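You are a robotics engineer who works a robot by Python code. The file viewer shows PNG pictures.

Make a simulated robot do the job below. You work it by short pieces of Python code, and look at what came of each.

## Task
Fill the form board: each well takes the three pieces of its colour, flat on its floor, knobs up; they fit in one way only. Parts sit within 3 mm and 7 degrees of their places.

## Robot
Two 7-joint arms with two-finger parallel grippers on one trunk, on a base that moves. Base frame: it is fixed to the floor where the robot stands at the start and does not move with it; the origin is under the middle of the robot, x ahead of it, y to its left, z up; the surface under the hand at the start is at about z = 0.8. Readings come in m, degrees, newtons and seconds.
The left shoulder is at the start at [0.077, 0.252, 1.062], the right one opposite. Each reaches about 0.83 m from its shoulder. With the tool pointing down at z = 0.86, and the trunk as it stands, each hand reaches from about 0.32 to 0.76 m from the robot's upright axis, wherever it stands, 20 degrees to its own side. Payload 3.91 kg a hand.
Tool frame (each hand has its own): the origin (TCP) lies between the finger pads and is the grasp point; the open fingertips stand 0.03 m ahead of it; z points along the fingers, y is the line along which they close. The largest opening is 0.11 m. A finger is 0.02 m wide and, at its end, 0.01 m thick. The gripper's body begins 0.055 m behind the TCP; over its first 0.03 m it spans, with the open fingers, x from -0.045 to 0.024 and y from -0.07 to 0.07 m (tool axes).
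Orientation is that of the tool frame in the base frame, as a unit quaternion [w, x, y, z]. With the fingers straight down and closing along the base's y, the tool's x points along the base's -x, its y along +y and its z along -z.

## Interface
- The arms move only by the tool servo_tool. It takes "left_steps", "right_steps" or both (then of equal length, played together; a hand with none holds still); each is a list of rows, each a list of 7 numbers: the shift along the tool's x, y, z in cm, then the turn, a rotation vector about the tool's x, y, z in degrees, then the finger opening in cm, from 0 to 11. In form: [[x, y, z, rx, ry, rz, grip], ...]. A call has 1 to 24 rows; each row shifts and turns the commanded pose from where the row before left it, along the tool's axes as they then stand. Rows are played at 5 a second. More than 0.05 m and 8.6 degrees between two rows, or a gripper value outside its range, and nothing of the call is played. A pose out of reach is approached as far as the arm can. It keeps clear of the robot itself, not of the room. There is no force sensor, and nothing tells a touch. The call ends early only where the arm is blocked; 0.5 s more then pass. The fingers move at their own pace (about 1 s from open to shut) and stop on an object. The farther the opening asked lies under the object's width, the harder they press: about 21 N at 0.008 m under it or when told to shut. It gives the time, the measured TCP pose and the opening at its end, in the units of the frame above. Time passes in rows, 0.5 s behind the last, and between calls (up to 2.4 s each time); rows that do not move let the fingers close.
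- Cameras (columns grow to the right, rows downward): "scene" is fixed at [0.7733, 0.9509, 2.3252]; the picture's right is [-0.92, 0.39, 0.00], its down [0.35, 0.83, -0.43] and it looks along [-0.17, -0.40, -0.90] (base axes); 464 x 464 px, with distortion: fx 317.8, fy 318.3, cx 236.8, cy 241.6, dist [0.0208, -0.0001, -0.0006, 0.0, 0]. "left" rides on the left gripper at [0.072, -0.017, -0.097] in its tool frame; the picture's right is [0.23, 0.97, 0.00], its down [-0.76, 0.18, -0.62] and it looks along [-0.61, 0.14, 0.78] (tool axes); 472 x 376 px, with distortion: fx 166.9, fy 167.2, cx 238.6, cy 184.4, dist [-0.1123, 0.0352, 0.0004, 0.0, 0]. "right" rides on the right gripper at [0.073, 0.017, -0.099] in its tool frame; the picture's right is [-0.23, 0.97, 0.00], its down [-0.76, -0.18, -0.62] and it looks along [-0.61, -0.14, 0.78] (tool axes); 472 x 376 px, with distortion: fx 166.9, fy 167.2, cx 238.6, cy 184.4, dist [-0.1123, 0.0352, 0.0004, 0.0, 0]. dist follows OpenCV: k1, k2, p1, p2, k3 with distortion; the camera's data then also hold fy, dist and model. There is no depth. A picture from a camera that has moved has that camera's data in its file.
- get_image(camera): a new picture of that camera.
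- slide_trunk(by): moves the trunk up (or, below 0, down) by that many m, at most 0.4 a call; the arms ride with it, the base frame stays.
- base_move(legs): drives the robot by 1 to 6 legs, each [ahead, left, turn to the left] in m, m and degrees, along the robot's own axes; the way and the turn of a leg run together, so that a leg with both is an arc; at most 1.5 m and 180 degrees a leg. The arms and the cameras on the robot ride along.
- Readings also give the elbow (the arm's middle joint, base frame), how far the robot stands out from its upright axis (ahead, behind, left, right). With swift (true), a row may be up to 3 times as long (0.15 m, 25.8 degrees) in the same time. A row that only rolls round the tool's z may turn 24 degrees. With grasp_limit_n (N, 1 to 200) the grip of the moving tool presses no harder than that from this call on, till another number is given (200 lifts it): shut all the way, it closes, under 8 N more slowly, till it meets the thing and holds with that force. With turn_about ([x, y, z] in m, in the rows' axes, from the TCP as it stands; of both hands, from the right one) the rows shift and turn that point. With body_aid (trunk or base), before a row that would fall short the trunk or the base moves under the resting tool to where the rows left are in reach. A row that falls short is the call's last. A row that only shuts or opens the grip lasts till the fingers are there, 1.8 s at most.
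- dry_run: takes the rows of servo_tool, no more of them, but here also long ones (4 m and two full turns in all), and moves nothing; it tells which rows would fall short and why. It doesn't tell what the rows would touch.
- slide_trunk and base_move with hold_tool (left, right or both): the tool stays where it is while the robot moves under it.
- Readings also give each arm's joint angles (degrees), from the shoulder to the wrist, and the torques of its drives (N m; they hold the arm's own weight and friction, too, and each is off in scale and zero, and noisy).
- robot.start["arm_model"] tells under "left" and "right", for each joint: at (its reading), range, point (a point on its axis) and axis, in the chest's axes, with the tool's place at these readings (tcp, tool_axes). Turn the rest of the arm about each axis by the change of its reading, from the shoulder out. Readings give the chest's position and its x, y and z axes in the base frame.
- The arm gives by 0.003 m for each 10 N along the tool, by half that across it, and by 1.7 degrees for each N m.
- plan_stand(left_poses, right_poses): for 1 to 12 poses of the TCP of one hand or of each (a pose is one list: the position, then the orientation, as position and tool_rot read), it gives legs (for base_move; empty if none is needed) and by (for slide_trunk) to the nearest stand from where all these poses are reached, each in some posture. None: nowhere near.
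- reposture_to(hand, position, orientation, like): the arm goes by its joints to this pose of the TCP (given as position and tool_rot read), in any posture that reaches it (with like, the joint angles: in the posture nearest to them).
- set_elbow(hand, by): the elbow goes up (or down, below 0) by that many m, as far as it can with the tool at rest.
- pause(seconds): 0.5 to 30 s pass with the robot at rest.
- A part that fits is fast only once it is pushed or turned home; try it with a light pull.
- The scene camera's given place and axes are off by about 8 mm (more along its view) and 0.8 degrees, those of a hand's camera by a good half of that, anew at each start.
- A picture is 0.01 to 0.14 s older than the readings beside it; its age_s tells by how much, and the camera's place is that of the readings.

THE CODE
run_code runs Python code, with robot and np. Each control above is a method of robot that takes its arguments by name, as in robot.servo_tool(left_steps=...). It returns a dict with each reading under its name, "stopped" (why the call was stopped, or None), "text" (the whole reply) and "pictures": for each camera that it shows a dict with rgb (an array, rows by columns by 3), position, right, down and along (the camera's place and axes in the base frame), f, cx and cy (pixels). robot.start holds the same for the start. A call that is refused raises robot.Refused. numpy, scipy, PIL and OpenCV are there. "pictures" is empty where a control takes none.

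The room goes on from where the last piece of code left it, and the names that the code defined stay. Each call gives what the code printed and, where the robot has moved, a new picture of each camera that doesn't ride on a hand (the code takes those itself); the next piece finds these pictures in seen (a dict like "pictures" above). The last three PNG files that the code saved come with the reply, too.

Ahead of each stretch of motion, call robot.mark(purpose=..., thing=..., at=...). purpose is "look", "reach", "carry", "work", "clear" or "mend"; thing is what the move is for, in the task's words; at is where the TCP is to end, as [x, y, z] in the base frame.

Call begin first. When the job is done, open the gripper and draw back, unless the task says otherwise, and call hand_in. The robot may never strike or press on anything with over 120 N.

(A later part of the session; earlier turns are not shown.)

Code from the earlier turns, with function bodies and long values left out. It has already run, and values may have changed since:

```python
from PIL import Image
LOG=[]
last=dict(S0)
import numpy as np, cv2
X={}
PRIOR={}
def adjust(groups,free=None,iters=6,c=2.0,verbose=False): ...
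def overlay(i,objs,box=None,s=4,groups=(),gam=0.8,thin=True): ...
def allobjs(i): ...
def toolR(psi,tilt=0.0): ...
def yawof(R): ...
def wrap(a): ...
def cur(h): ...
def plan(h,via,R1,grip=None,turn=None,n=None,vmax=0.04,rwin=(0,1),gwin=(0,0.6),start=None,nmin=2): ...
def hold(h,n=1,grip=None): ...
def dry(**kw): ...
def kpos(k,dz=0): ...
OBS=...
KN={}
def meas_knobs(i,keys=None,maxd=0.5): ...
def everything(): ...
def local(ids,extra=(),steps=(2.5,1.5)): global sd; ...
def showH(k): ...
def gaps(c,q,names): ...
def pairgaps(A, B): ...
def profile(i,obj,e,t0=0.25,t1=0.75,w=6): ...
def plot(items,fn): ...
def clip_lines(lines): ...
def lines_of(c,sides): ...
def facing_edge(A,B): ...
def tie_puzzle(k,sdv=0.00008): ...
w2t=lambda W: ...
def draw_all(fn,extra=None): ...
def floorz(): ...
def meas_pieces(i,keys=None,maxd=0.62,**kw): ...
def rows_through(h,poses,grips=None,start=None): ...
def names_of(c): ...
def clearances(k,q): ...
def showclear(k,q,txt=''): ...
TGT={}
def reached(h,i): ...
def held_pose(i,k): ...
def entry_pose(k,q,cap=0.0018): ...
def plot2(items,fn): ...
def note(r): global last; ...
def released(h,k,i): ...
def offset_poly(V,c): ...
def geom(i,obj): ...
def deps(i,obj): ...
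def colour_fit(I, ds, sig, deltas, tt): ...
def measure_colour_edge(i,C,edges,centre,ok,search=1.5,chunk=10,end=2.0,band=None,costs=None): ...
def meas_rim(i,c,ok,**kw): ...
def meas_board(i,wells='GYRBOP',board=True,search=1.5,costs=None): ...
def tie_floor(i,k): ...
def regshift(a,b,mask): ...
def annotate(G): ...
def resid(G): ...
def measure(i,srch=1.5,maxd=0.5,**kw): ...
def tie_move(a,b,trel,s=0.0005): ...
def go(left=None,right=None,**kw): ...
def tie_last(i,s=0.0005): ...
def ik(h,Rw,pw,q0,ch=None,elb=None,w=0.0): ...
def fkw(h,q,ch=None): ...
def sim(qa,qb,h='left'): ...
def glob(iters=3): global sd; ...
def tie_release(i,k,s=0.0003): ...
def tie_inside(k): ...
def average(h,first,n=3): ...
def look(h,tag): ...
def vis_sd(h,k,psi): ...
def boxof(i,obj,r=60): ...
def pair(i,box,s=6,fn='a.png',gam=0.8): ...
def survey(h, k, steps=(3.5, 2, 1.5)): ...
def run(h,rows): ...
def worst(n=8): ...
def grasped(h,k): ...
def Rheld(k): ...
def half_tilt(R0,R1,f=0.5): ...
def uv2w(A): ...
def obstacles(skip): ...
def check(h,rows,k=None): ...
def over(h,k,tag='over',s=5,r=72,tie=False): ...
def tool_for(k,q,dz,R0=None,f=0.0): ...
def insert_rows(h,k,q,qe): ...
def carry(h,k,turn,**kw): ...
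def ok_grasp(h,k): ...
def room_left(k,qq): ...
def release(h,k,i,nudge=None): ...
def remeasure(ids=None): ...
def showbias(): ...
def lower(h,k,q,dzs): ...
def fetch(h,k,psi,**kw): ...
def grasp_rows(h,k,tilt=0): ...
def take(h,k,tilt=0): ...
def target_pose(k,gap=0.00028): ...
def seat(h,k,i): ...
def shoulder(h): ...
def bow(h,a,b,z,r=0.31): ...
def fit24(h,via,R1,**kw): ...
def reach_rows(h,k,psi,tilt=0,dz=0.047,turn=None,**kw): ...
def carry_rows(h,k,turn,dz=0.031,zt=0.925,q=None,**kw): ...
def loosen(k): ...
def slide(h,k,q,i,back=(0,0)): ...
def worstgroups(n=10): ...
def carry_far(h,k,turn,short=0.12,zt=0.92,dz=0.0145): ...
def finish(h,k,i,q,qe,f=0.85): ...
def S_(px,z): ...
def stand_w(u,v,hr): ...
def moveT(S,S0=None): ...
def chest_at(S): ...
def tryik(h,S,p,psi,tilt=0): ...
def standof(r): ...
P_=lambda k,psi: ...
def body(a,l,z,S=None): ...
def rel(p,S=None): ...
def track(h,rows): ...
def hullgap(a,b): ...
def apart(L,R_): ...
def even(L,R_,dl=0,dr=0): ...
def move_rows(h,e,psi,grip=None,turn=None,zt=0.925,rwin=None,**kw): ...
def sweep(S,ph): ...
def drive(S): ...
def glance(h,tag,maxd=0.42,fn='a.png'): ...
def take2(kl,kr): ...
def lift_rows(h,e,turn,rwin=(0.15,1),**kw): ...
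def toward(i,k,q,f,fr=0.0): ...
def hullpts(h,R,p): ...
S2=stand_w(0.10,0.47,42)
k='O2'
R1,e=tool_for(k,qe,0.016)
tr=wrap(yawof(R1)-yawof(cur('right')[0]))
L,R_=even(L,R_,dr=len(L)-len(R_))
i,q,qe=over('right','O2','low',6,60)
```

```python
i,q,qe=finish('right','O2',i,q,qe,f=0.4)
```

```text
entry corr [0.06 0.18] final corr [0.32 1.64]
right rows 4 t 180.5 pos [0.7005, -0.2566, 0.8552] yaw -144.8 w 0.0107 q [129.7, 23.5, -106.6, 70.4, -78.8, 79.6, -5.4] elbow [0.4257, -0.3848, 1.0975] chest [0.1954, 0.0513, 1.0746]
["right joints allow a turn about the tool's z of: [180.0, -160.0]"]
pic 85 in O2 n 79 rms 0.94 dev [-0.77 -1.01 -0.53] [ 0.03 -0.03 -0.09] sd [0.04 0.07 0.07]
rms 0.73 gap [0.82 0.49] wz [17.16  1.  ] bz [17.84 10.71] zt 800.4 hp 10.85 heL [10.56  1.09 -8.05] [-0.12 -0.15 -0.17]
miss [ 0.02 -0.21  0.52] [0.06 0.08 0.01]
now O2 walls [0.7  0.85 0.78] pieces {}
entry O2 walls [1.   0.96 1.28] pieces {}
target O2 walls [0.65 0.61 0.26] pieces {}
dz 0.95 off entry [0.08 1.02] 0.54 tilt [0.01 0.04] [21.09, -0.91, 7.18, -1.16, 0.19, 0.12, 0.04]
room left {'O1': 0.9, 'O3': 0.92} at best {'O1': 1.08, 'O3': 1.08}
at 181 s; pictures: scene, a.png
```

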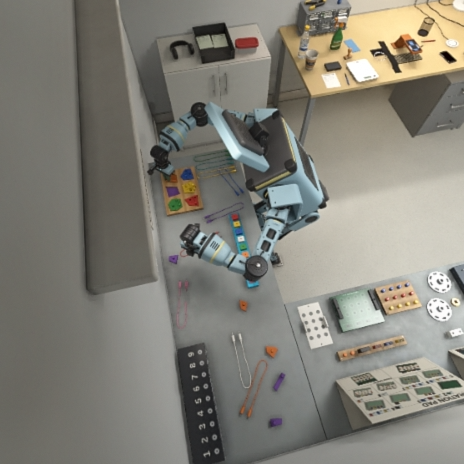

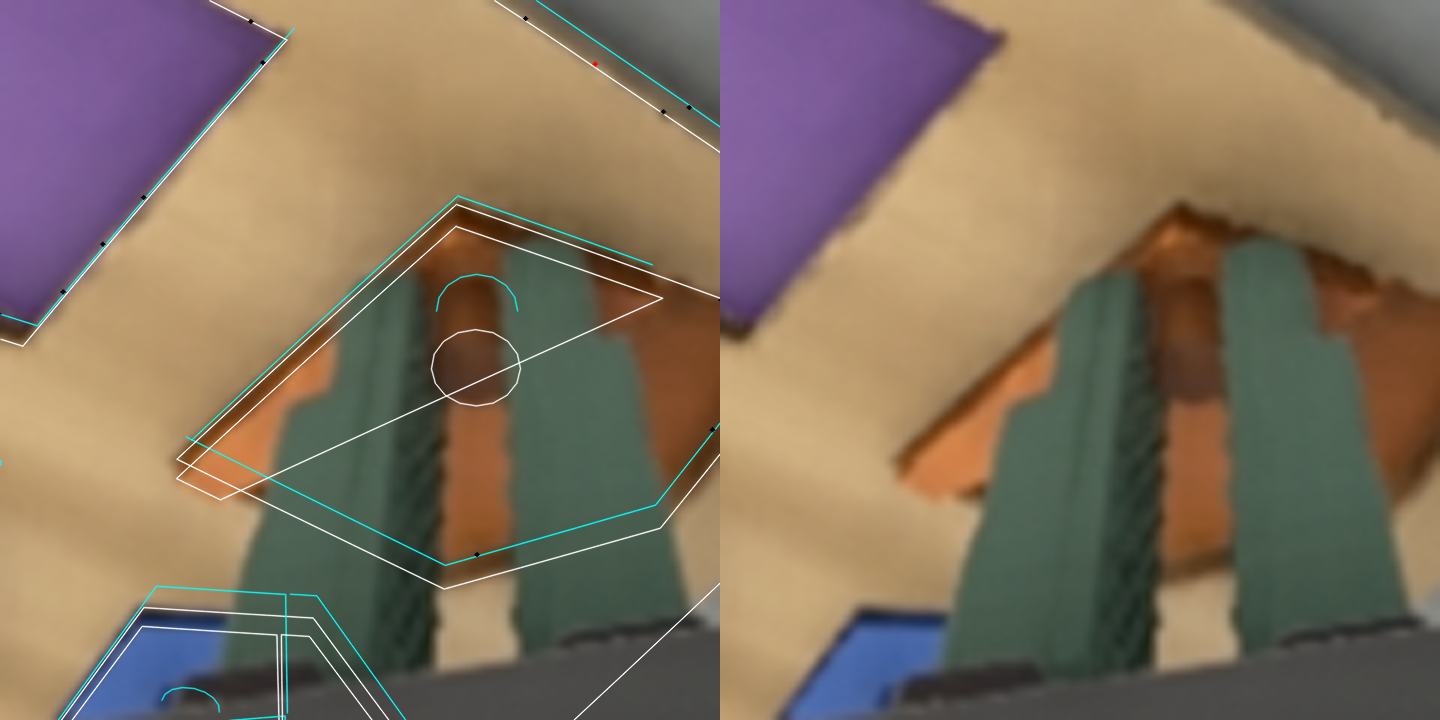

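```python
j=release('right','O2',i)
dh=S2[2]-last['robot x, y, heading'][2]
R_=move_rows('right',body(0.515,0.11,0.945),-120-dh,grip=3.0); L=hold('left',len(R_))
assert check('right',R_)>0.01 and apart(L,R_)>0.04; t=dry(right=R_); assert 'every row' in t,t
sweep(S2,{'left':cur('left'),'right':track('right',R_)[-1]})
```

```text
right rows 1 t 181.1 pos [0.7005, -0.2565, 0.8552] yaw -144.8 w 0.0196 q [129.7, 23.5, -106.6, 70.4, -78.8, 79.7, -5.4] elbow [0.4257, -0.3848, 1.0975] chest [0.1954, 0.0514, 1.0746]
["right joints allow a turn about the tool's z of: [180.0, -160.0]"]
pic 86 open O2 n 58 rms 0.85 dev [-0.52 -0.64 -0.53] [-0.01  0.   -0.06] sd [0.04 0.08 0.08]
hand moved on release [0.09 0.34 0.02]
left at O2 walls [0.7  0.85 0.78] pieces {}
rows 12 least height over things (np.float64(0.04192814677102974), 'O2 knob', 3)
hands apart [0.41 0.41 0.41 0.4  0.36 0.32 0.28 0.24 0.2  0.16 0.13 0.12 0.11] farthest u 0.825
base u,v | left knee | right knee | hands u
[[ 0.122  0.086  0.326  0.215  0.295 -0.083  0.728  0.746]
 [ 0.137  0.133  0.327  0.283  0.327 -0.017  0.706  0.752]
 [ 0.147  0.181  0.32   0.35   0.352  0.052  0.672  0.746]
 [ 0.152  0.231  0.306  0.417  0.369  0.124  0.627  0.729]
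 [ 0.152  0.28   0.286  0.482  0.379  0.196  0.572  0.7  ]
 [ 0.146  0.329  0.259  0.544  0.381  0.27   0.508  0.66 ]
 [ 0.136  0.378  0.225  0.603  0.375  0.343  0.435  0.609]
 [ 0.12   0.425  0.186  0.658  0.362  0.415  0.358  0.548]
 [ 0.1    0.47   0.141  0.709  0.342  0.486  0.275  0.478]]
at 181 s; pictures: scene, o.png
```

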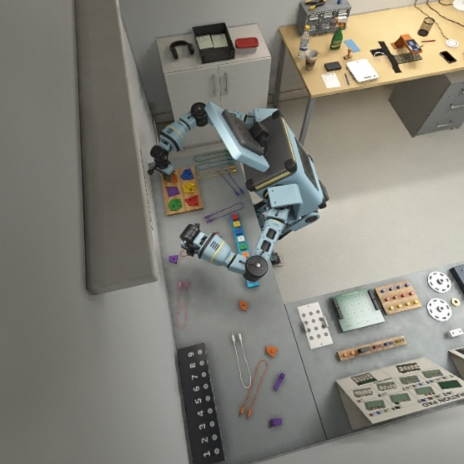

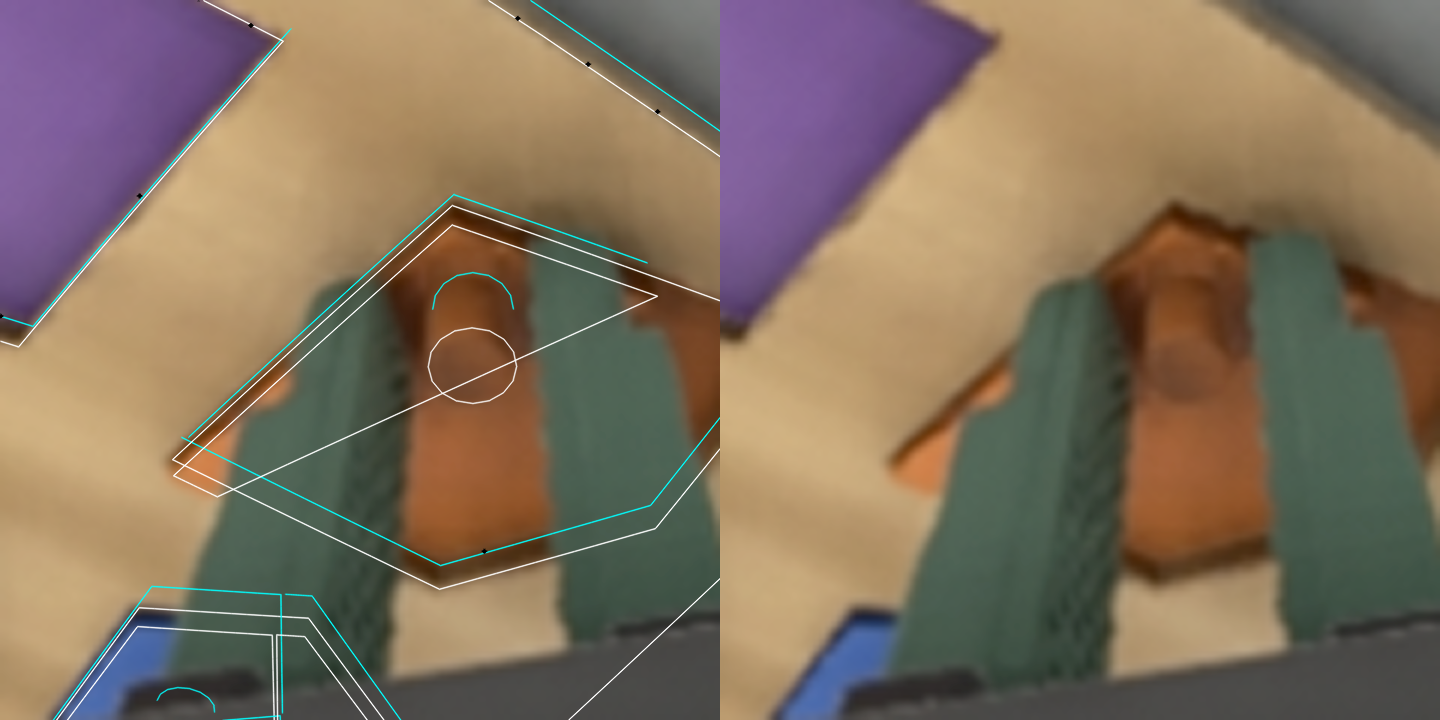

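```python
robot.mark(purpose='reach',thing='orange piece and purple piece',at=kpos('O3').round(3).tolist())
go(right=R_); r=drive(S2)
il,nl=glance('left','stand2 L',fn='a.png'); ir,nr=glance('right','stand2 R',fn='b.png')
local([il,ir],steps=(3,2,1.5)); KN[il]=meas_knobs(il,maxd=0.3); KN[ir]=meas_knobs(ir,maxd=0.3); glob()
```

```text
right rows 12 t 183.9 pos [0.6591, 0.0367, 0.9445] yaw -168.2 w 0.0304 q [137.9, -7.9, -98.9, 66.6, -71.6, 86.2, 45.8] elbow [0.4705, -0.2037, 1.1457] chest [0.1954, 0.0514, 1.0746]
["right joints allow a turn about the tool's z of: [90.0, -220.0]"]
base [0.1744, 0.4543, 33.8] uv [0.099 0.477] rel heading 43.1 stopped None t 188.0 asked [ 0.175  0.448 32.7  ]
left [0.3746, 1.044, 0.9446] 0.0297 [119.5, 65.1, -74.3, 103.9, 92.0, -103.1, 97.2]
right [0.5391, 0.8281, 0.9459] 0.0304 [137.9, -7.8, -98.9, 66.6, -71.6, 86.2, 45.6]
P3 blob None
O1 blob None
O3 blob [1.3 0.5]
pic 87 stand2 L n 37 rms 0.86 dev [-0.29 -0.34  1.22] [-0.03 -0.01  0.03] sd [0.32 0.19 0.34]
pic 88 stand2 R n 33 rms 0.86 dev [-0.4  -0.22  1.14] [-0.    0.   -0.04] sd [0.14 0.13 0.21]
rms 0.73 gap [0.82 0.49] wz [17.17  1.  ] bz [17.84 10.72] zt 800.4 hp 10.84 heL [10.54  1.09 -8.04] [-0.11 -0.15 -0.17]
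at 188 s; pictures: scene, a.png, b.png
```

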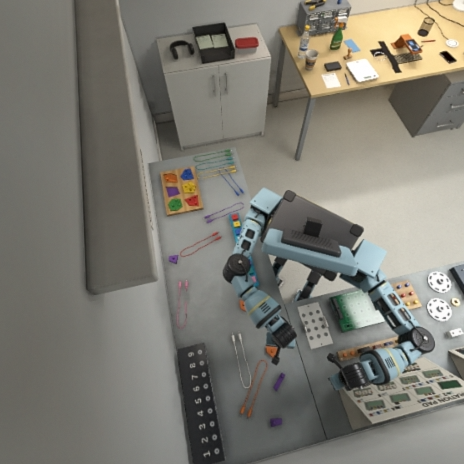

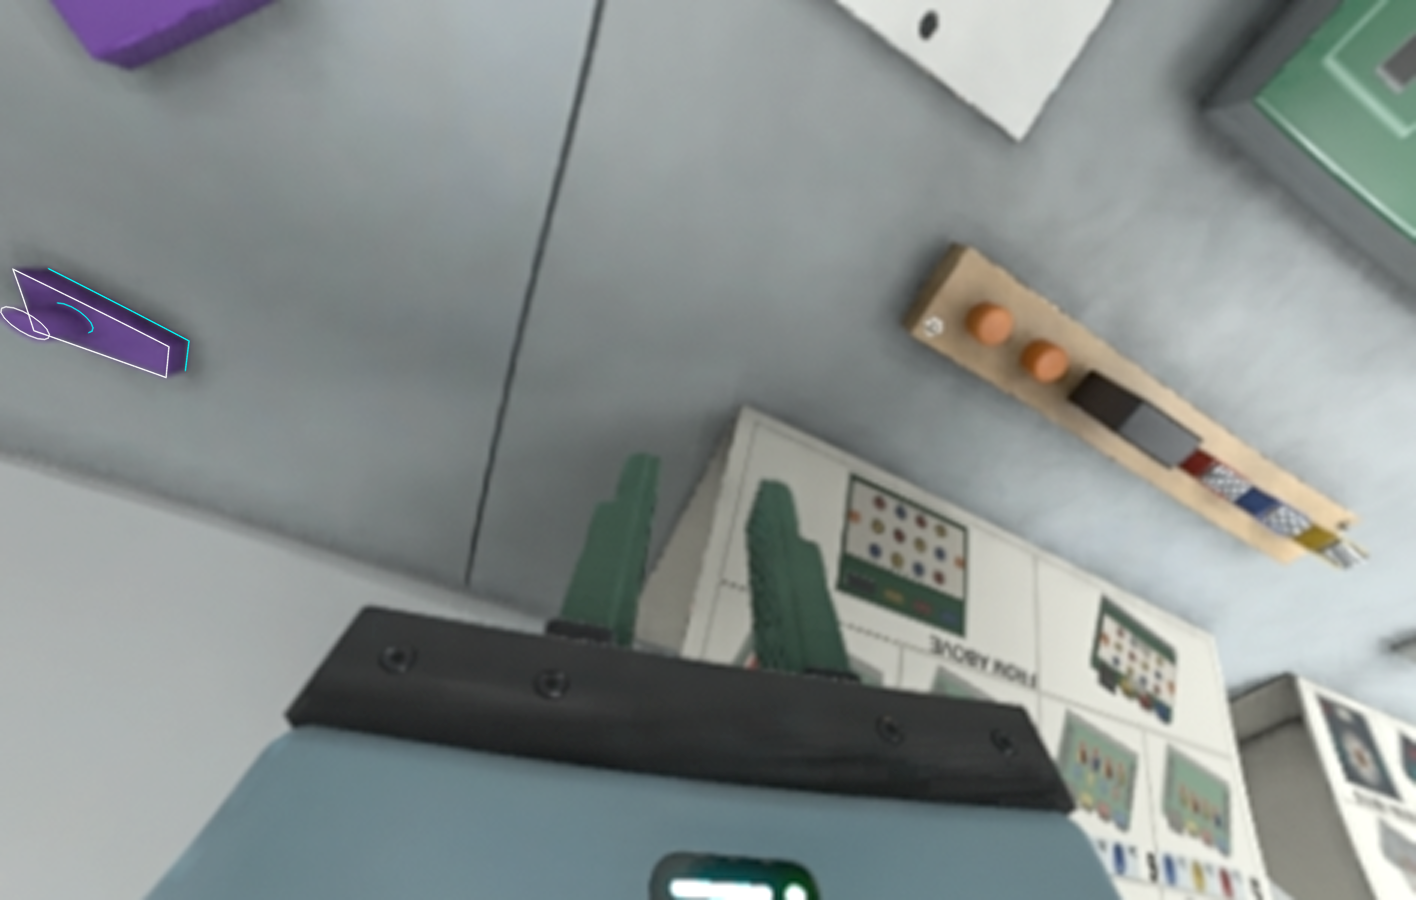

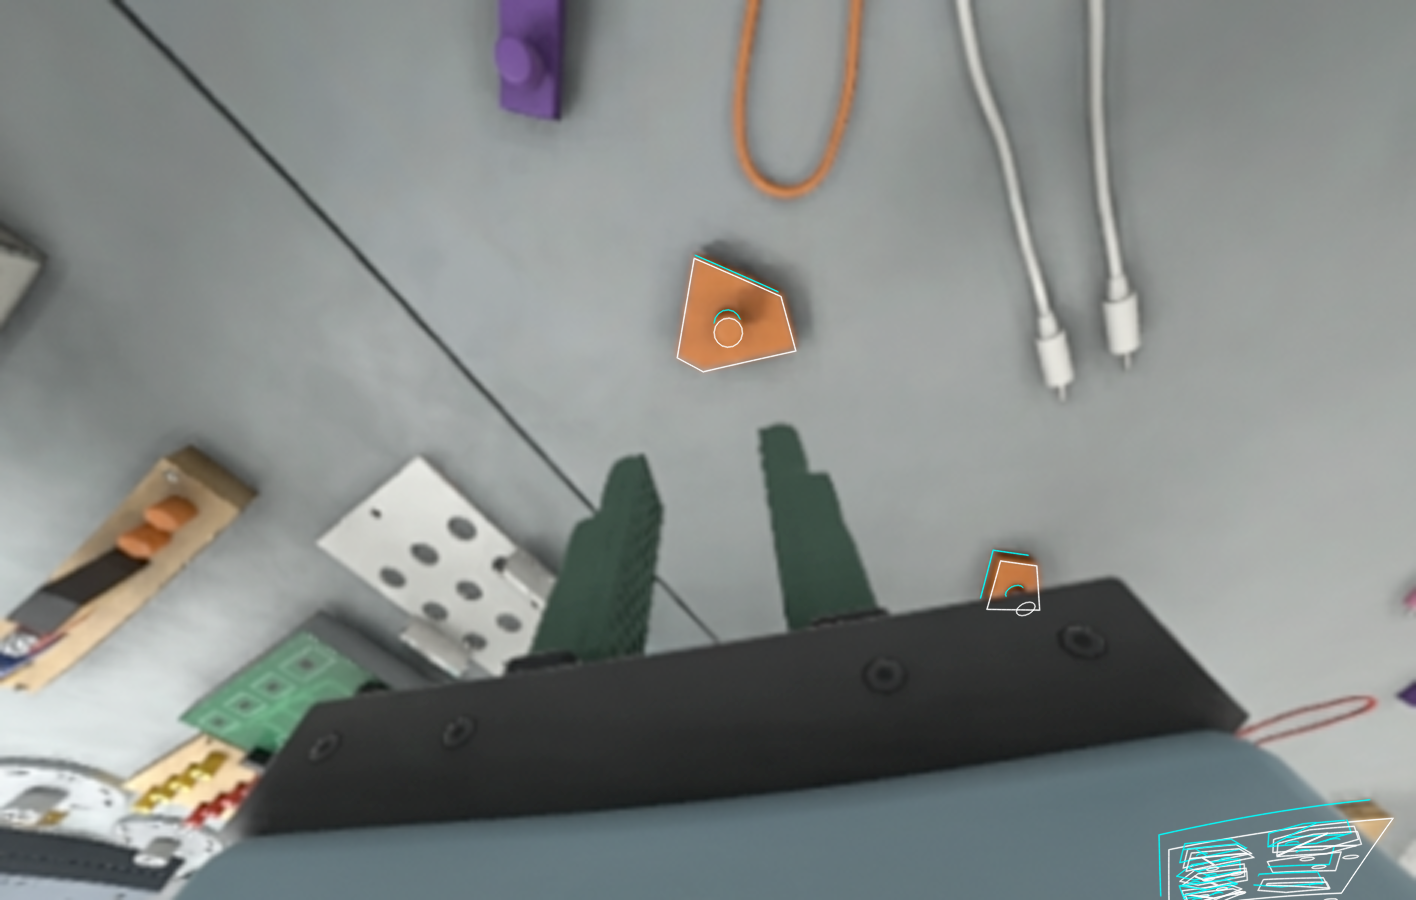

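```python
TGT['right']=cur('right'); ir=survey('right','O3'); loosen('O3'); glob()
def grasp_far(h,k,n=7):
    R0,p0=cur(h); R1=toolR(yawof(R0)); e=kpos(k,-0.0002); print(h,'correction',((e-p0)*1000).round(1)); TGT[h]=(R1,e)
    return np.r_[plan(h,[e+[0,0,0.045],e+[0,0,0.02],e],half_tilt(R0,R1,0.3),grip=2.6,n=n,gwin=(0,1)),hold(h,1,0.0)]
R_=grasp_far('right','O3'); print(R_.round(2)); assert apart(hold('left',len(R_)),R_)>0.03
run('right',R_); i=grasped('right','O3'); ok_grasp('right','O3')
```

```text
pic 89 hover O3 n 34 rms 0.75 dev [-0.45 -0.16  0.99] [-0.01  0.   -0.04] sd [0.14 0.13 0.21]
rms 0.73 gap [0.82 0.49] wz [17.17  1.  ] bz [17.85 10.72] zt 800.4 hp 10.84 heL [10.54  1.09 -8.02] [-0.11 -0.15 -0.17]
rms 0.88 gap [0.83 0.49] wz [17.21  1.  ] bz [17.88 10.75] zt 800.3 hp 10.89 heL [10.54  1.09 -8.01] [-0.11 -0.15 -0.17]
miss [ 0.03 -0.01  0.06] [-0. -0. -0.]
O3 edges [2 5 3 5 5] rms px 0.17 knob [array([-0.15,  0.1 ])] T [ 0.5558  0.8364 -0.    ] turn 23.7
rms 0.73 gap [0.82 0.49] wz [17.17  1.  ] bz [17.85 10.72] zt 800.4 hp 10.84 heL [10.54  1.09 -8.02] [-0.11 -0.15 -0.17]
right correction [  17.4    7.5 -102.9]
[[ 0.12  0.1   0.49  0.   -0.01  0.    2.94]
 [ 0.36  0.28  1.47  0.   -0.01  0.    2.89]
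 [ 0.48  0.38  2.06  0.   -0.01  0.    2.83]
 [ 0.41  0.32  2.09  0.   -0.01  0.    2.77]
 [ 0.09  0.07  2.14  0.   -0.01  0.    2.71]
 [-0.   -0.    1.54  0.   -0.01  0.    2.66]
 [-0.   -0.    0.51  0.   -0.01  0.    2.6 ]
 [ 0.    0.    0.    0.    0.    0.    0.  ]]
hands apart [0.11 0.11 0.12 0.12 0.12 0.12 0.12 0.12 0.12] farthest u 0.480
right rows 8 t 190.2 pos [0.5562, 0.837, 0.8423] yaw -119.2 w 0.0107 q [128.0, -9.0, -104.9, 63.2, -77.8, 78.6, 43.4] elbow [0.6011, 0.5376, 1.0874] chest [0.2233, 0.4892, 1.0722]
["right joints allow a turn about the tool's z of: [130.0, -210.0]"]
pic 90 grasp O3 n 37 rms 0.91 dev [-0.66  0.27  0.97] [ 0.01 -0.    0.01] sd [0.17 0.15 0.35]
rms 0.73 gap [0.82 0.49] wz [17.18  1.  ] bz [17.85 10.73] zt 800.4 hp 10.84 heL [10.54  1.1  -8.01] [-0.11 -0.15 -0.17]
miss [ 0.17  1.22 -0.31] [ 0.05 -0.16 -0.08]
HO3 [-0.74  0.07 43.37] [119.79   0.12  -0.15] sd [0.27 0.19 0.44] [0.35 0.16 0.17]
turned in the grip by 0.63 width 0.0107
at 190 s; pictures: scene, a.png
```

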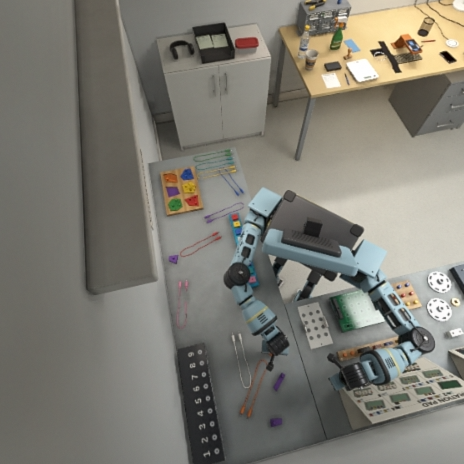

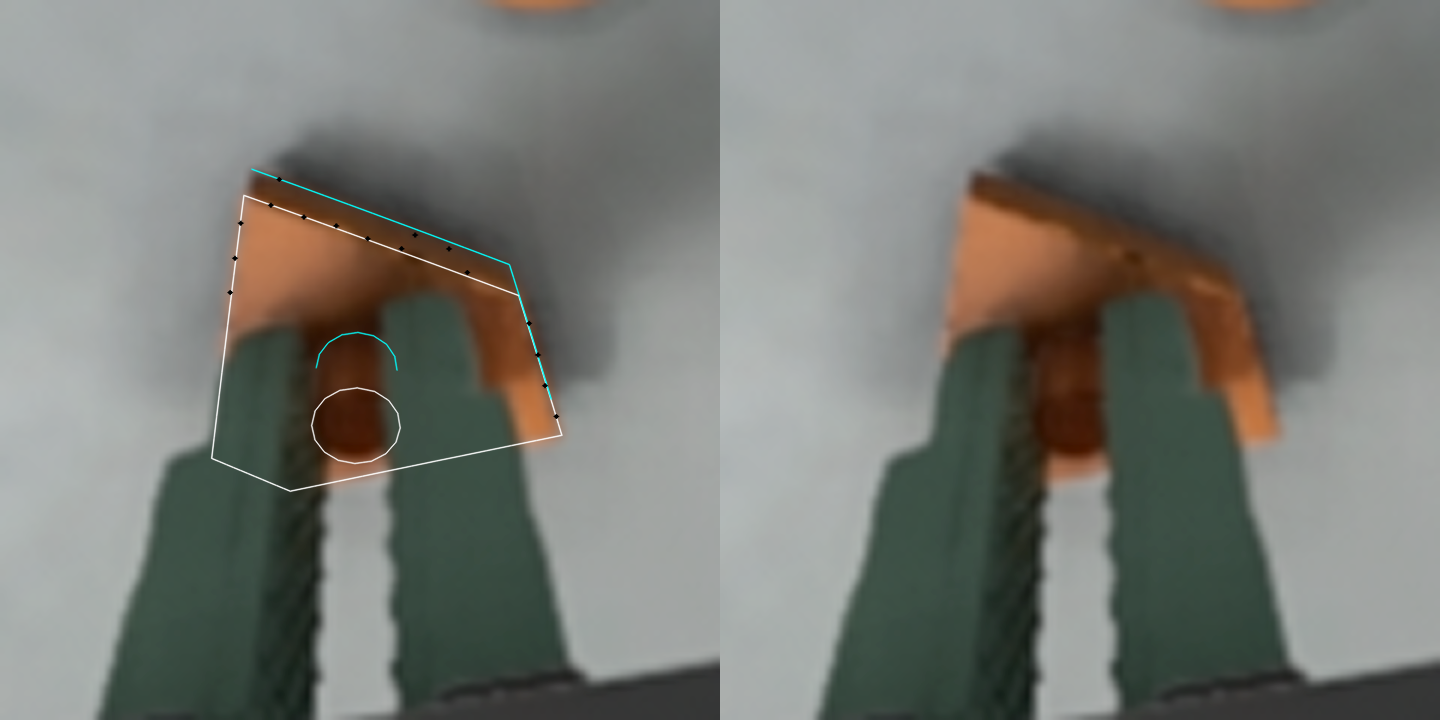

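```python
B2_=stand_w(0.125,0.05,-9)
for k in('P2','O3'): print(k,rel(np.r_[X['N'+k][:2],0],B2_).round(3))
R_=lift_rows('right',body(0.505,-0.235,0.93),72); L=reach_rows('left','P2',yawof(cur('left')[0])); print(len(L),len(R_))
L,R_=even(L,R_,dl=max(5,len(R_)-len(L))); print(check('left',L),check('right',R_,'O3')); assert apart(L,R_)>0.04; t=dry(left=L,right=R_); assert 'every row' in t,t
robot.mark(purpose='reach',thing='purple piece',at=kpos('P2').round(3).tolist())
go(left=L,right=R_); il=survey('left','P2')
ir=look('right','way O3'); local([ir],['HO3']); glob(); showH('O3'); pair(ir,boxof(ir,('piece','O3','H'),50),7,'r.png')
```

```text
P2 [0.619 0.011 0.   ]
O3 [ 0.627 -0.125  0.   ]
8 13
rows 13 least height over things (np.float64(0.03419500216789639), 'P2 knob', 12)
rows 13 least height over things (9, '')
0.03419500216789639 9
hands apart [0.12 0.12 0.12 0.14 0.17 0.21 0.23 0.23 0.23 0.24 0.24 0.24 0.24 0.24] farthest u 0.698
left rows 13 t 193.2 pos [0.5603, 0.9509, 0.8891] yaw 92.3 w 0.0297 q [117.4, 32.3, -78.5, 81.9, 84.4, -98.1, 107.1] elbow [0.2553, 1.0005, 1.0398] chest [0.2231, 0.4888, 1.0713]
right rows 13 t 193.2 pos [0.7232, 0.5386, 0.929] yaw -46.9 w 0.0107 q [138.5, 48.3, -100.8, 106.7, -79.4, 88.0, -41.9] elbow [0.6984, 0.233, 1.1191] chest [0.2231, 0.4888, 1.0713]
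["left joints allow a turn about the tool's z of: [270.0, -60.0]", "right joints allow a turn about the tool's z of: [220.0, -130.0]"]
pic 91 hover P2 n 24 rms 0.72 dev [-0.08  0.39 -0.4 ] [ 0.    0.01 -0.02] sd [0.2  0.32 0.59]
rms 0.73 gap [0.81 0.5 ] wz [17.17  1.  ] bz [17.85 10.72] zt 800.4 hp 10.83 heL [10.53  1.1  -8.01] [-0.11 -0.15 -0.17]
rms 0.88 gap [0.82 0.5 ] wz [17.2  1. ] bz [17.88 10.74] zt 800.3 hp 10.88 heL [10.53  1.09 -8.  ] [-0.11 -0.15 -0.17]
miss [-2.06  2.78 -1.59] [0.12 0.01 0.06]
P2 edges [ 2 15  2  5] rms px 0.15 knob [array([-0.36,  0.27])] T [0.5611 0.9487 0.    ] turn -129.4
pic 92 way O3 n 38 rms 0.86 dev [ 0.19 -0.26 -0.52] [-0.   -0.01  0.  ] sd [0.29 0.19 0.61]
rms 0.73 gap [0.81 0.5 ] wz [17.17  1.  ] bz [17.85 10.72] zt 800.4 hp 10.84 heL [10.53  1.1  -8.01] [-0.11 -0.15 -0.17]
HO3 [-0.78 -0.   43.12] [118.87   0.05  -0.09] sd [0.25 0.18 0.39] [0.24 0.15 0.16]
at 193 s; pictures: scene, a.png, r.png
```

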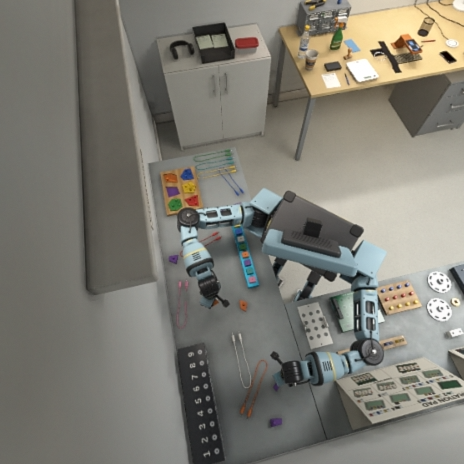

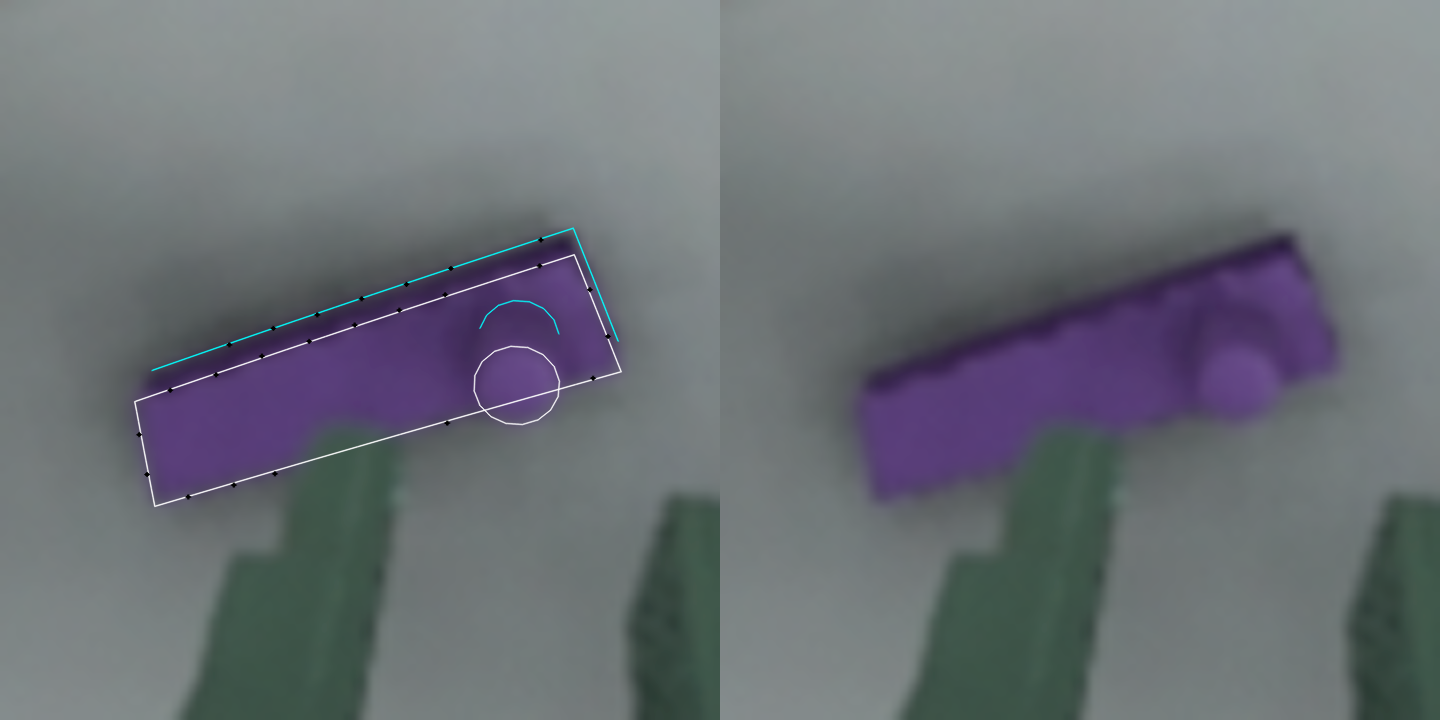

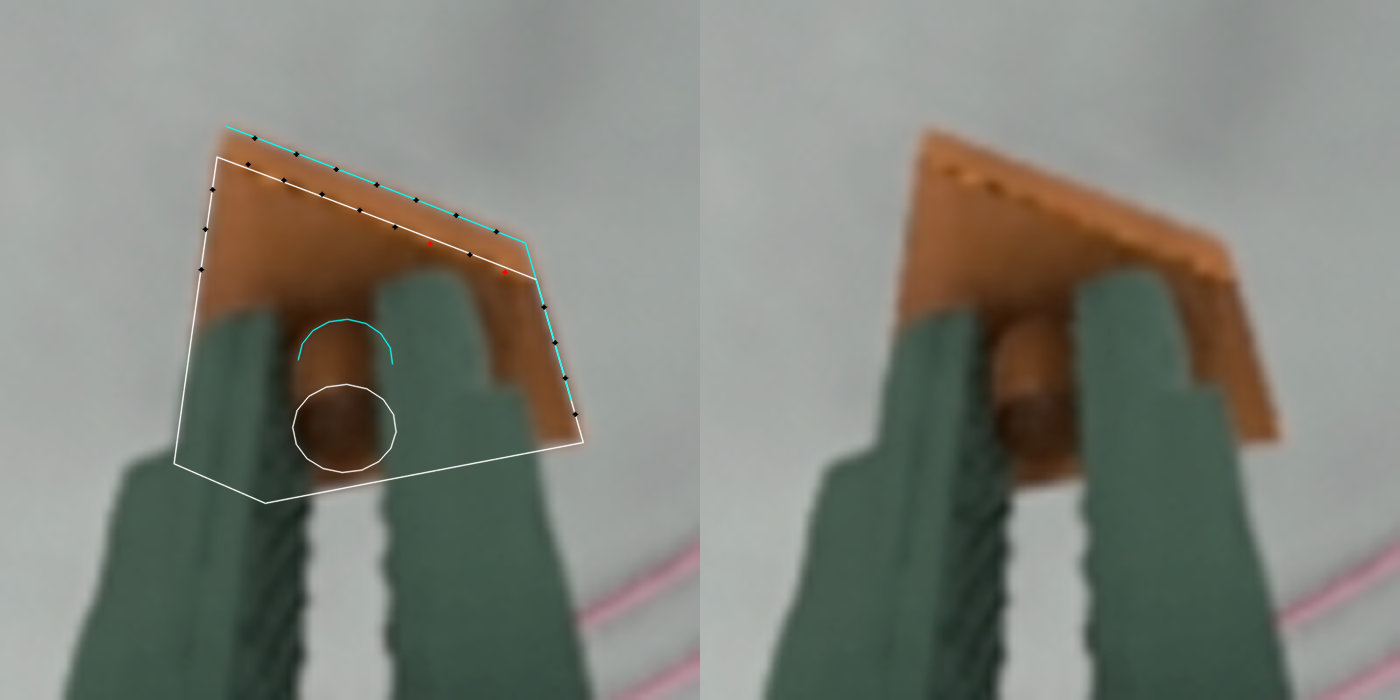

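```python
def cmp(a,b,k,s=8,r=42,fn='c.png'):
    box=boxof(b,('piece',k,'H'),r); x0,y0,x1,y1=[int(v) for v in box]
    ims=[cv2.resize(LOG[j]['rgb'][y0:y1,x0:x1],None,fx=s,fy=s,interpolation=cv2.INTER_CUBIC) for j in(a,b)]
    for im in ims:
        for t in range(0,im.shape[0],5*s): im[t,::6]=0; im[::6,t]=0
    Image.fromarray(np.hstack(ims)).save(fn)
cmp(90,92,'O3')
def hfit(i,k):
    keep=X['H'+k].copy(); gs=[G for G in OBS[i] if G['obj'][1:]==(k,'H')]; pr=PRIOR['H'+k]; PRIOR['H'+k]=(keep.copy(),np.array([0.003,0.003,0.0004,0.1,0.006,0.02]))
    s_,rms=adjust(gs,['H'+k],iters=5); v=X['H'+k].copy(); X['H'+k]=keep; PRIOR['H'+k]=pr
    print(i,LOG[i]['tag'],'n',sum(len(G['a']) for G in gs),'rms %.2f'%rms,(v[:3]*1000).round(2),np.degrees(v[3:]).round(2),'sd',(s_['H'+k][:3]*1000).round(2),np.degrees(s_['H'+k][3:]).round(2)); return v
hfit(90,'O3'); hfit(92,'O3')
```

```text
90 grasp O3 n 16 rms 0.90 [-0.76  0.08 43.16] [119.79   0.17  -0.39] sd [0.3  0.11 0.38] [0.37 0.34 0.94]
92 way O3 n 22 rms 0.84 [-0.69  0.02 43.11] [118.62  -0.05   0.49] sd [0.16 0.08 0.32] [0.21 0.32 0.52]
at 193 s; pictures: c.png
```

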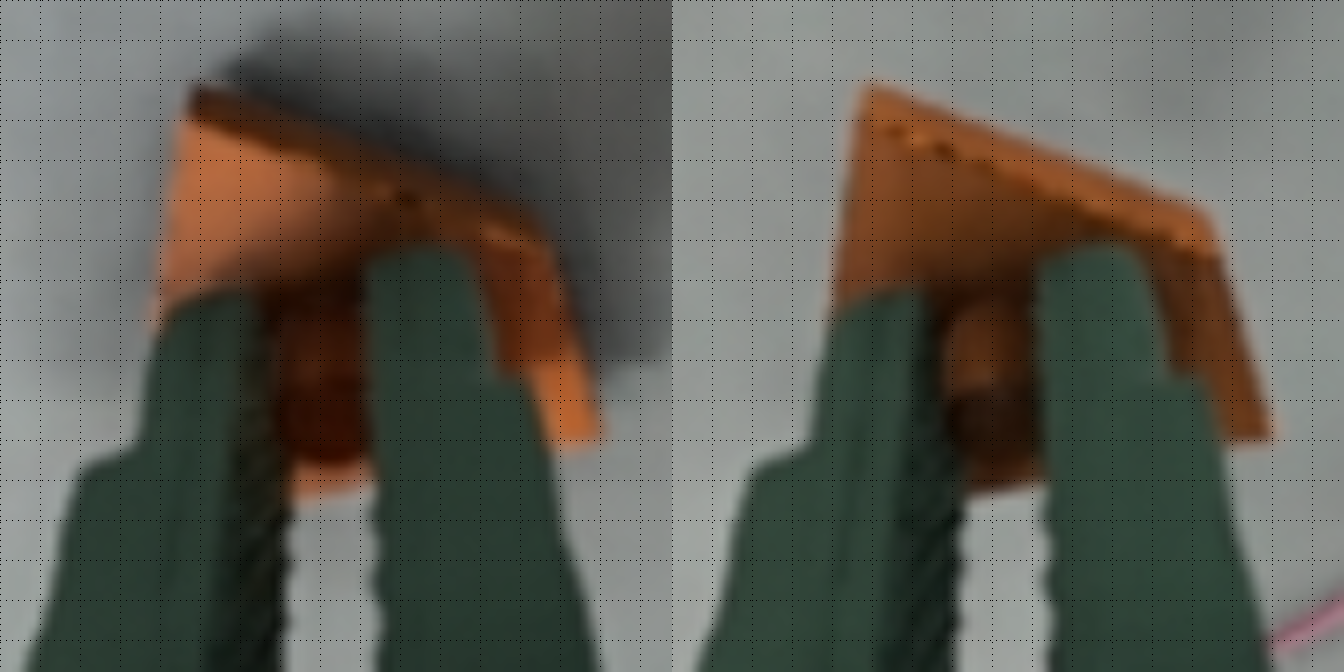

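```python
loosen('P2'); glob()
take('left','P2')
L=lift_rows('left',body(0.545,0.04,0.93),-72); R_=hold('right',len(L)); print(len(L)); check('left',L,'P2'); apart(L,R_); print(dry(left=L))
sweep(B2_,{'left':track('left',L)[-1],'right':cur('right')})
```

```text
rms 0.73 gap [0.81 0.5 ] wz [17.17  1.  ] bz [17.85 10.72] zt 800.4 hp 10.84 heL [10.53  1.1  -8.01] [-0.11 -0.15 -0.17]
left correction [  2.   -2.9 -45.7]
left rows 6 t 195.0 pos [0.5631, 0.9456, 0.8447] yaw 92.3 w 0.0106 q [113.2, 31.5, -80.6, 81.1, 81.6, -93.5, 107.0] elbow [0.2621, 0.9968, 1.0224] chest [0.2226, 0.4892, 1.0737]
["left joints allow a turn about the tool's z of: [280.0, -60.0]"]
pic 93 grasp P2 n 20 rms 0.48 dev [-0.84  0.21 -0.59] [-0. -0. -0.] sd [0.53 0.44 0.43]
rms 0.73 gap [0.8 0.5] wz [17.17  1.  ] bz [17.84 10.72] zt 800.4 hp 10.84 heL [10.52  1.1  -8.  ] [-0.11 -0.15 -0.17]
miss [ 0.73 -1.37  0.2 ] [ 0.11  0.08 -0.03]
HP2 [-1.61 -0.22 43.71] [-91.84   0.07   0.1 ] sd [0.42 0.28 0.52] [0.2  0.16 0.17]
turned in the grip by 0.38 width 0.0106
11
rows 11 least height over things (9, '')
hands apart [0.24 0.24 0.24 0.23 0.22 0.2  0.19 0.17 0.15 0.13 0.12 0.12] farthest u 0.698
every row is in reach
base u,v | left knee | right knee | hands u
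[[ 0.099  0.477  0.134  0.716  0.34   0.498  0.536  0.698]
 [ 0.123  0.427  0.186  0.661  0.365  0.42   0.6    0.74 ]
 [ 0.142  0.375  0.231  0.6    0.382  0.341  0.652  0.768]
 [ 0.155  0.321  0.269  0.535  0.389  0.26   0.697  0.783]
 [ 0.161  0.266  0.299  0.466  0.387  0.179  0.73   0.783]
 [ 0.162  0.211  0.321  0.393  0.376  0.099  0.749  0.769]
 [ 0.155  0.156  0.334  0.319  0.356  0.02   0.755  0.74 ]
 [ 0.143  0.102  0.34   0.244  0.327 -0.056  0.748  0.698]
 [ 0.125  0.05   0.336  0.168  0.289 -0.128  0.733  0.645]]
at 195 s; pictures: scene, g.png
```

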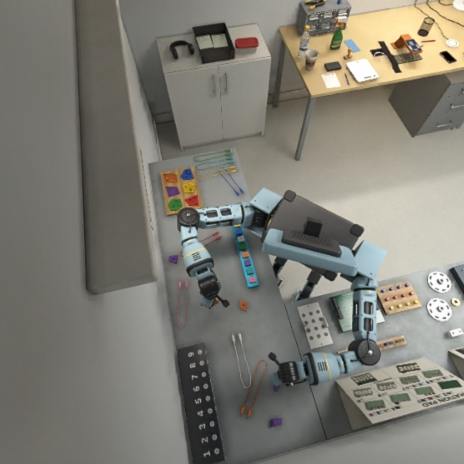

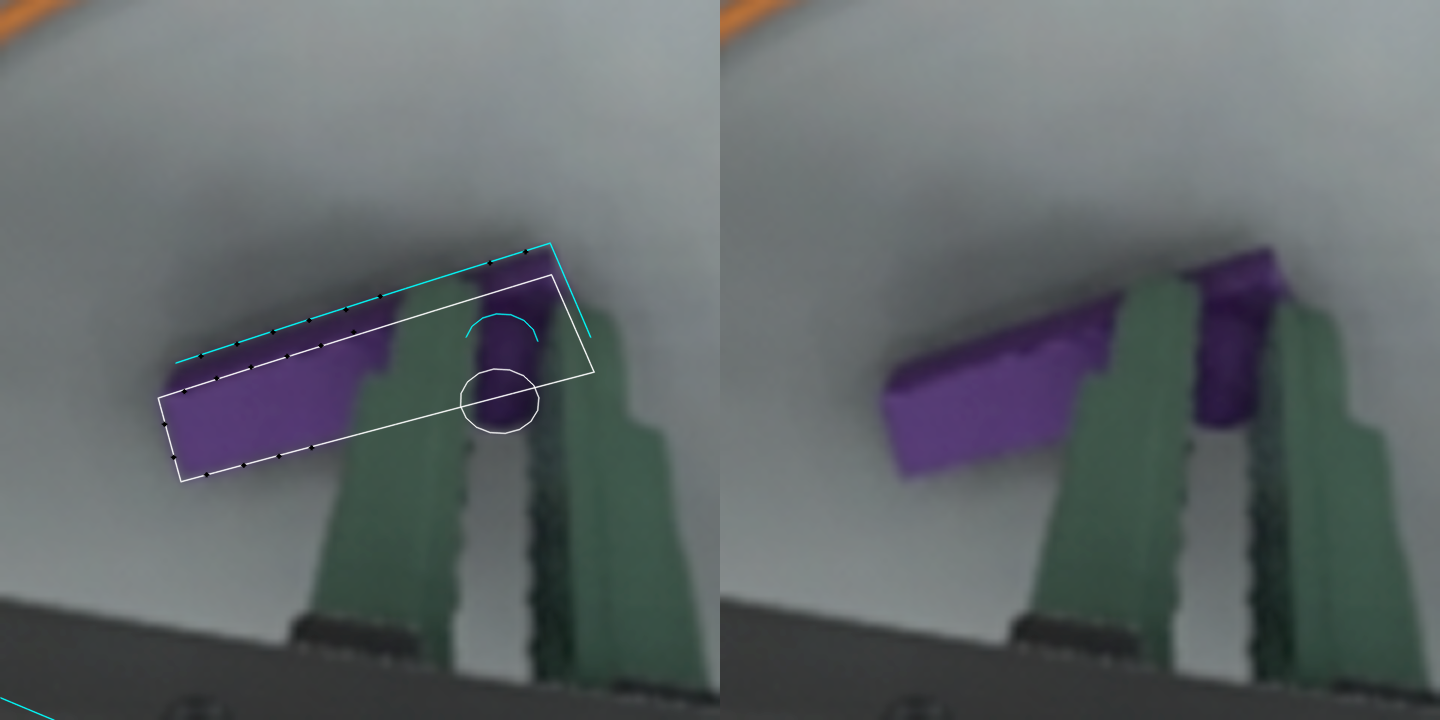

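```python
B2_=stand_w(0.115,0.045,-9.5)
robot.mark(purpose='carry',thing='purple piece and orange piece',at=tool_for('P2',X['NP2'],0)[1].round(3).tolist())
L=lift_rows('left',body(0.555,0.04,0.93),-72); run('left',L); r=drive(B2_)
il=look('left','way P2'); ir=look('right','way O3'); local([il,ir],steps=(3.5,2.5,1.5)); glob(); showH('P2'); showH('O3'); hfit(il,'P2'); hfit(ir,'O3')
o=np.vstack([np.array(overlay(i,allobjs(i),(0,0,472,230),3,OBS[i])) for i in(il,ir)]); Image.fromarray(o).save('a.png')
k='P2'; showclear(k,entry_pose(k,target_pose(k)),'entry'); showclear(k,target_pose(k),'target'); print(room_left(k,target_pose(k)))
```

```text
left rows 11 t 197.7 pos [0.614, 0.7951, 0.9308] yaw 20.1 w 0.0106 q [121.2, 13.8, -79.1, 80.6, 87.4, -100.1, 52.7] elbow [0.3438, 0.9336, 1.065] chest [0.2234, 0.4896, 1.076]
["left joints allow a turn about the tool's z of: [220.0, -120.0]"]
base [0.1268, 0.0295, -18.2] uv [0.12 0.05] rel heading -8.9 stopped None t 202.1 asked [  0.121   0.026 -18.8  ]
left [0.6614, -0.1101, 0.9308] 0.0106 [121.2, 13.9, -79.1, 80.6, 87.4, -100.1, 52.9]
right [0.5252, -0.3541, 0.9291] 0.0107 [137.7, 48.2, -101.2, 106.7, -79.8, 87.4, -41.7]
pic 94 way P2 n 74 rms 0.78 dev [-0.91 -0.01 -0.03] [-0.   -0.06  0.01] sd [0.08 0.08 0.06]
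pic 95 way O3 n 51 rms 0.78 dev [-0.64 -1.09 -0.51] [-0.    0.02 -0.02] sd [0.11 0.1  0.15]
rms 0.74 gap [0.8 0.5] wz [17.15  1.  ] bz [17.84 10.71] zt 800.4 hp 10.84 heL [10.51  1.09 -7.99] [-0.12 -0.15 -0.17]
HP2 [-1.55 -0.08 43.74] [-91.86   0.06   0.09] sd [0.42 0.25 0.52] [0.19 0.16 0.17]
HO3 [-0.78  0.   43.04] [118.83   0.03  -0.09] sd [0.25 0.18 0.38] [0.22 0.15 0.16]
94 way P2 n 3 rms 0.02 [-1.46  0.13 43.75] [-92.33   0.06   0.09] sd [0.47 0.54 0.4 ] [1.73 0.34 1.14]
95 way O3 n 21 rms 1.04 [-0.73  0.02 42.95] [118.87  -0.11   0.2 ] sd [0.19 0.09 0.35] [0.23 0.33 0.72]
entry P2 walls [0.75 0.86 0.75] pieces {}
target P2 walls [0.81 0.4  0.76] pieces {}
{'P1': 1.08, 'P3': 1.03}
at 202 s; pictures: scene, a.png
```

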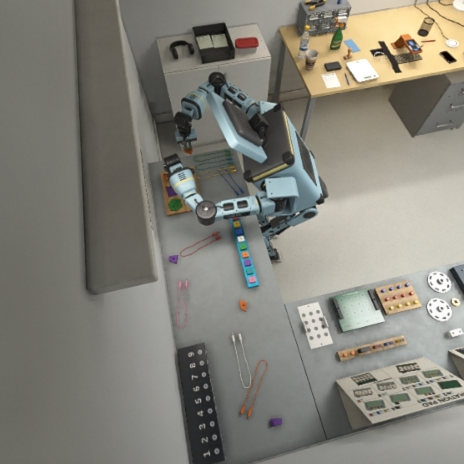

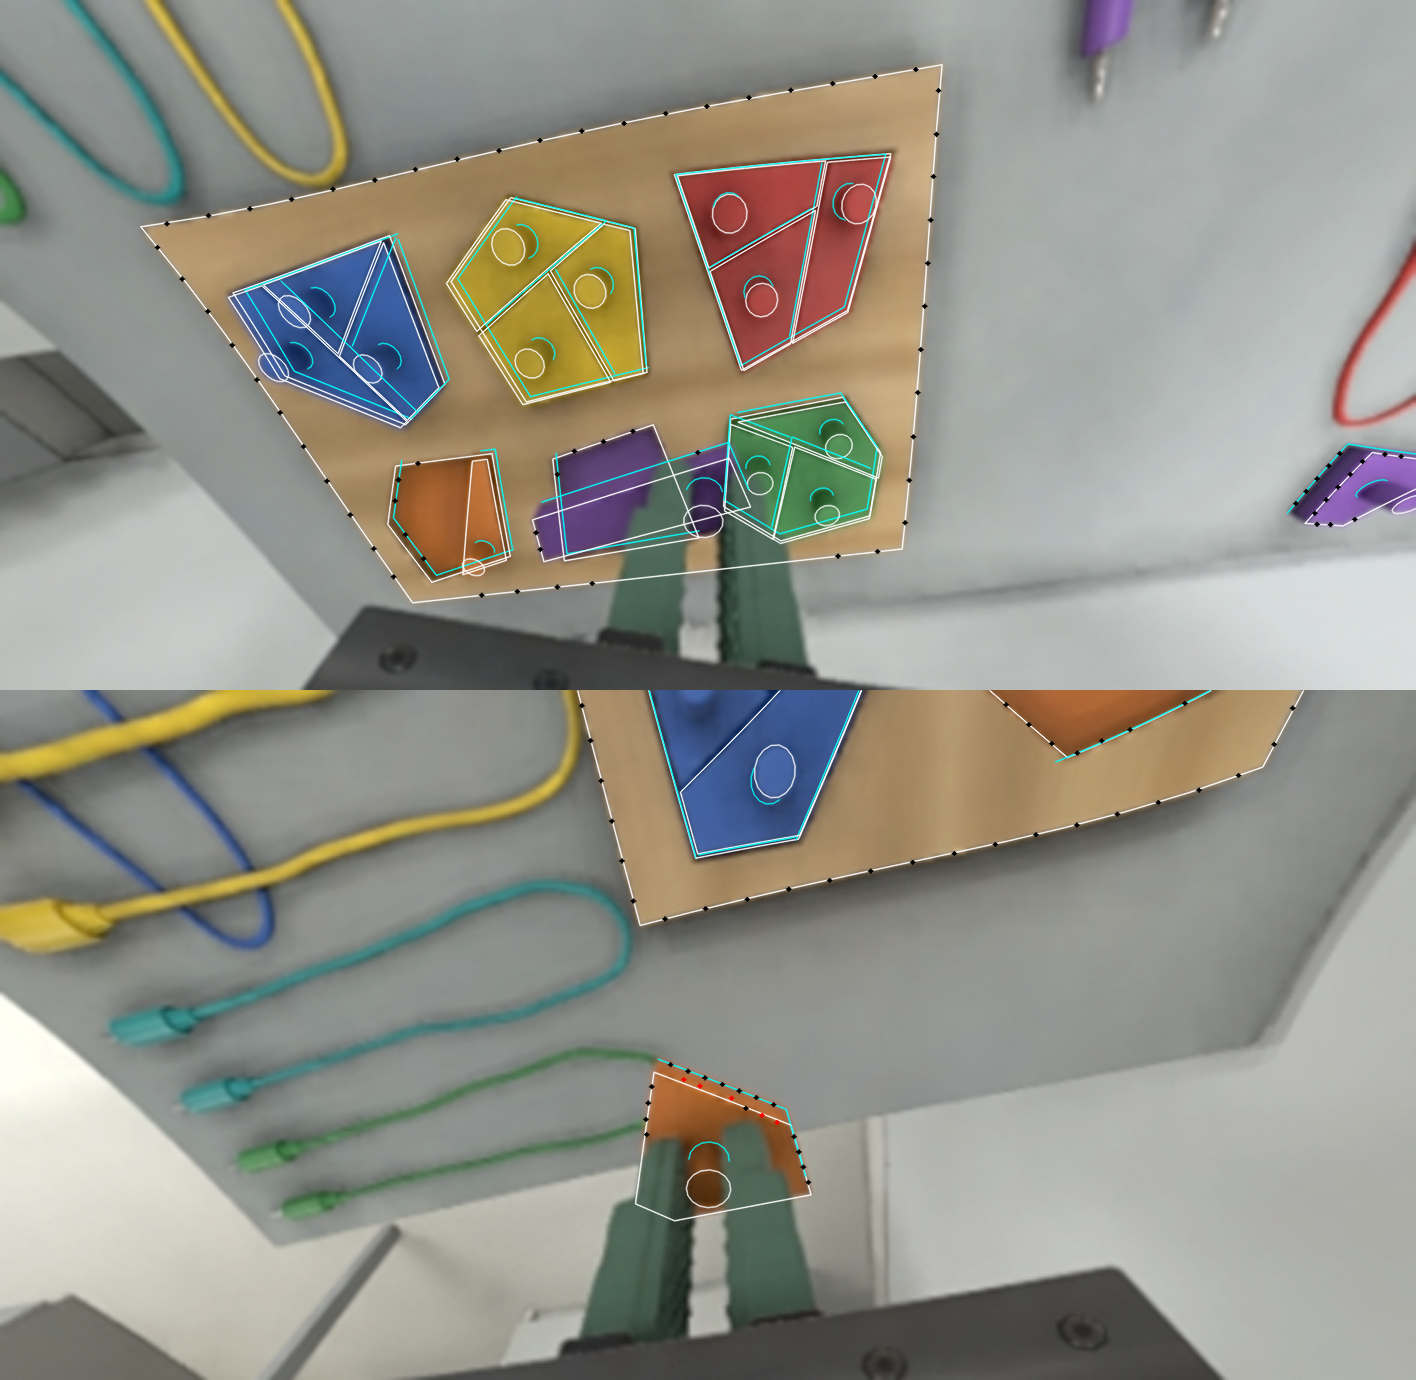

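```python
k='P2'; R1,e=tool_for(k,target_pose(k),0.015); tl=wrap(yawof(R1)-yawof(cur('left')[0])); print(tl)
L=carry_rows('left',k,tl,dz=0.015,zt=0.91,nmin=6); assert apart(L,hold('right',len(L)))>0.03
run('left',L); i,q,qe=over('left',k); cmp(93,i,'P2',s=7,r=50)
```

```text
-5.621117337093352
to [ 0.7215 -0.1536  0.8698] yaw -37.5 uv [ 0.737 -0.035  0.87 ]
rows 6 least height over things (np.float64(0.008057932808383517), 'board', 5)
hands apart [0.12 0.12 0.12 0.12 0.12 0.12 0.12] farthest u 0.803
left rows 6 t 203.7 pos [0.7199, -0.1539, 0.8698] yaw -37.6 w 0.0106 q [117.4, 2.3, -81.4, 53.7, 81.5, -93.9, 31.8] elbow [0.5838, 0.1236, 1.042] chest [0.1796, 0.0106, 1.0757]
["left joints allow a turn about the tool's z of: [200.0, -140.0]"]
pic 96 over P2 n 59 rms 0.63 dev [-0.23  0.05 -0.6 ] [ 0.01 -0.03 -0.05] sd [0.07 0.07 0.05]
rms 0.74 gap [0.8 0.5] wz [17.13  1.  ] bz [17.83 10.71] zt 800.4 hp 10.84 heL [10.51  1.09 -7.98] [-0.12 -0.15 -0.17]
miss [-0.68 -0.28 -0.5 ] [-0.02  0.15 -0.11]
now P2 walls [0.09 1.67 1.06] pieces {}
entry P2 walls [0.75 0.86 0.75] pieces {}
target P2 walls [0.81 0.4  0.76] pieces {}
dz 14.57 off entry [-0.83 -0.3 ] -0.10 tilt [-0.11 -0.17] [19.79, -0.1, 6.98, 0.61, -0.06, -0.01, 0.03]
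at 204 s; pictures: scene, a.png, c.png
```

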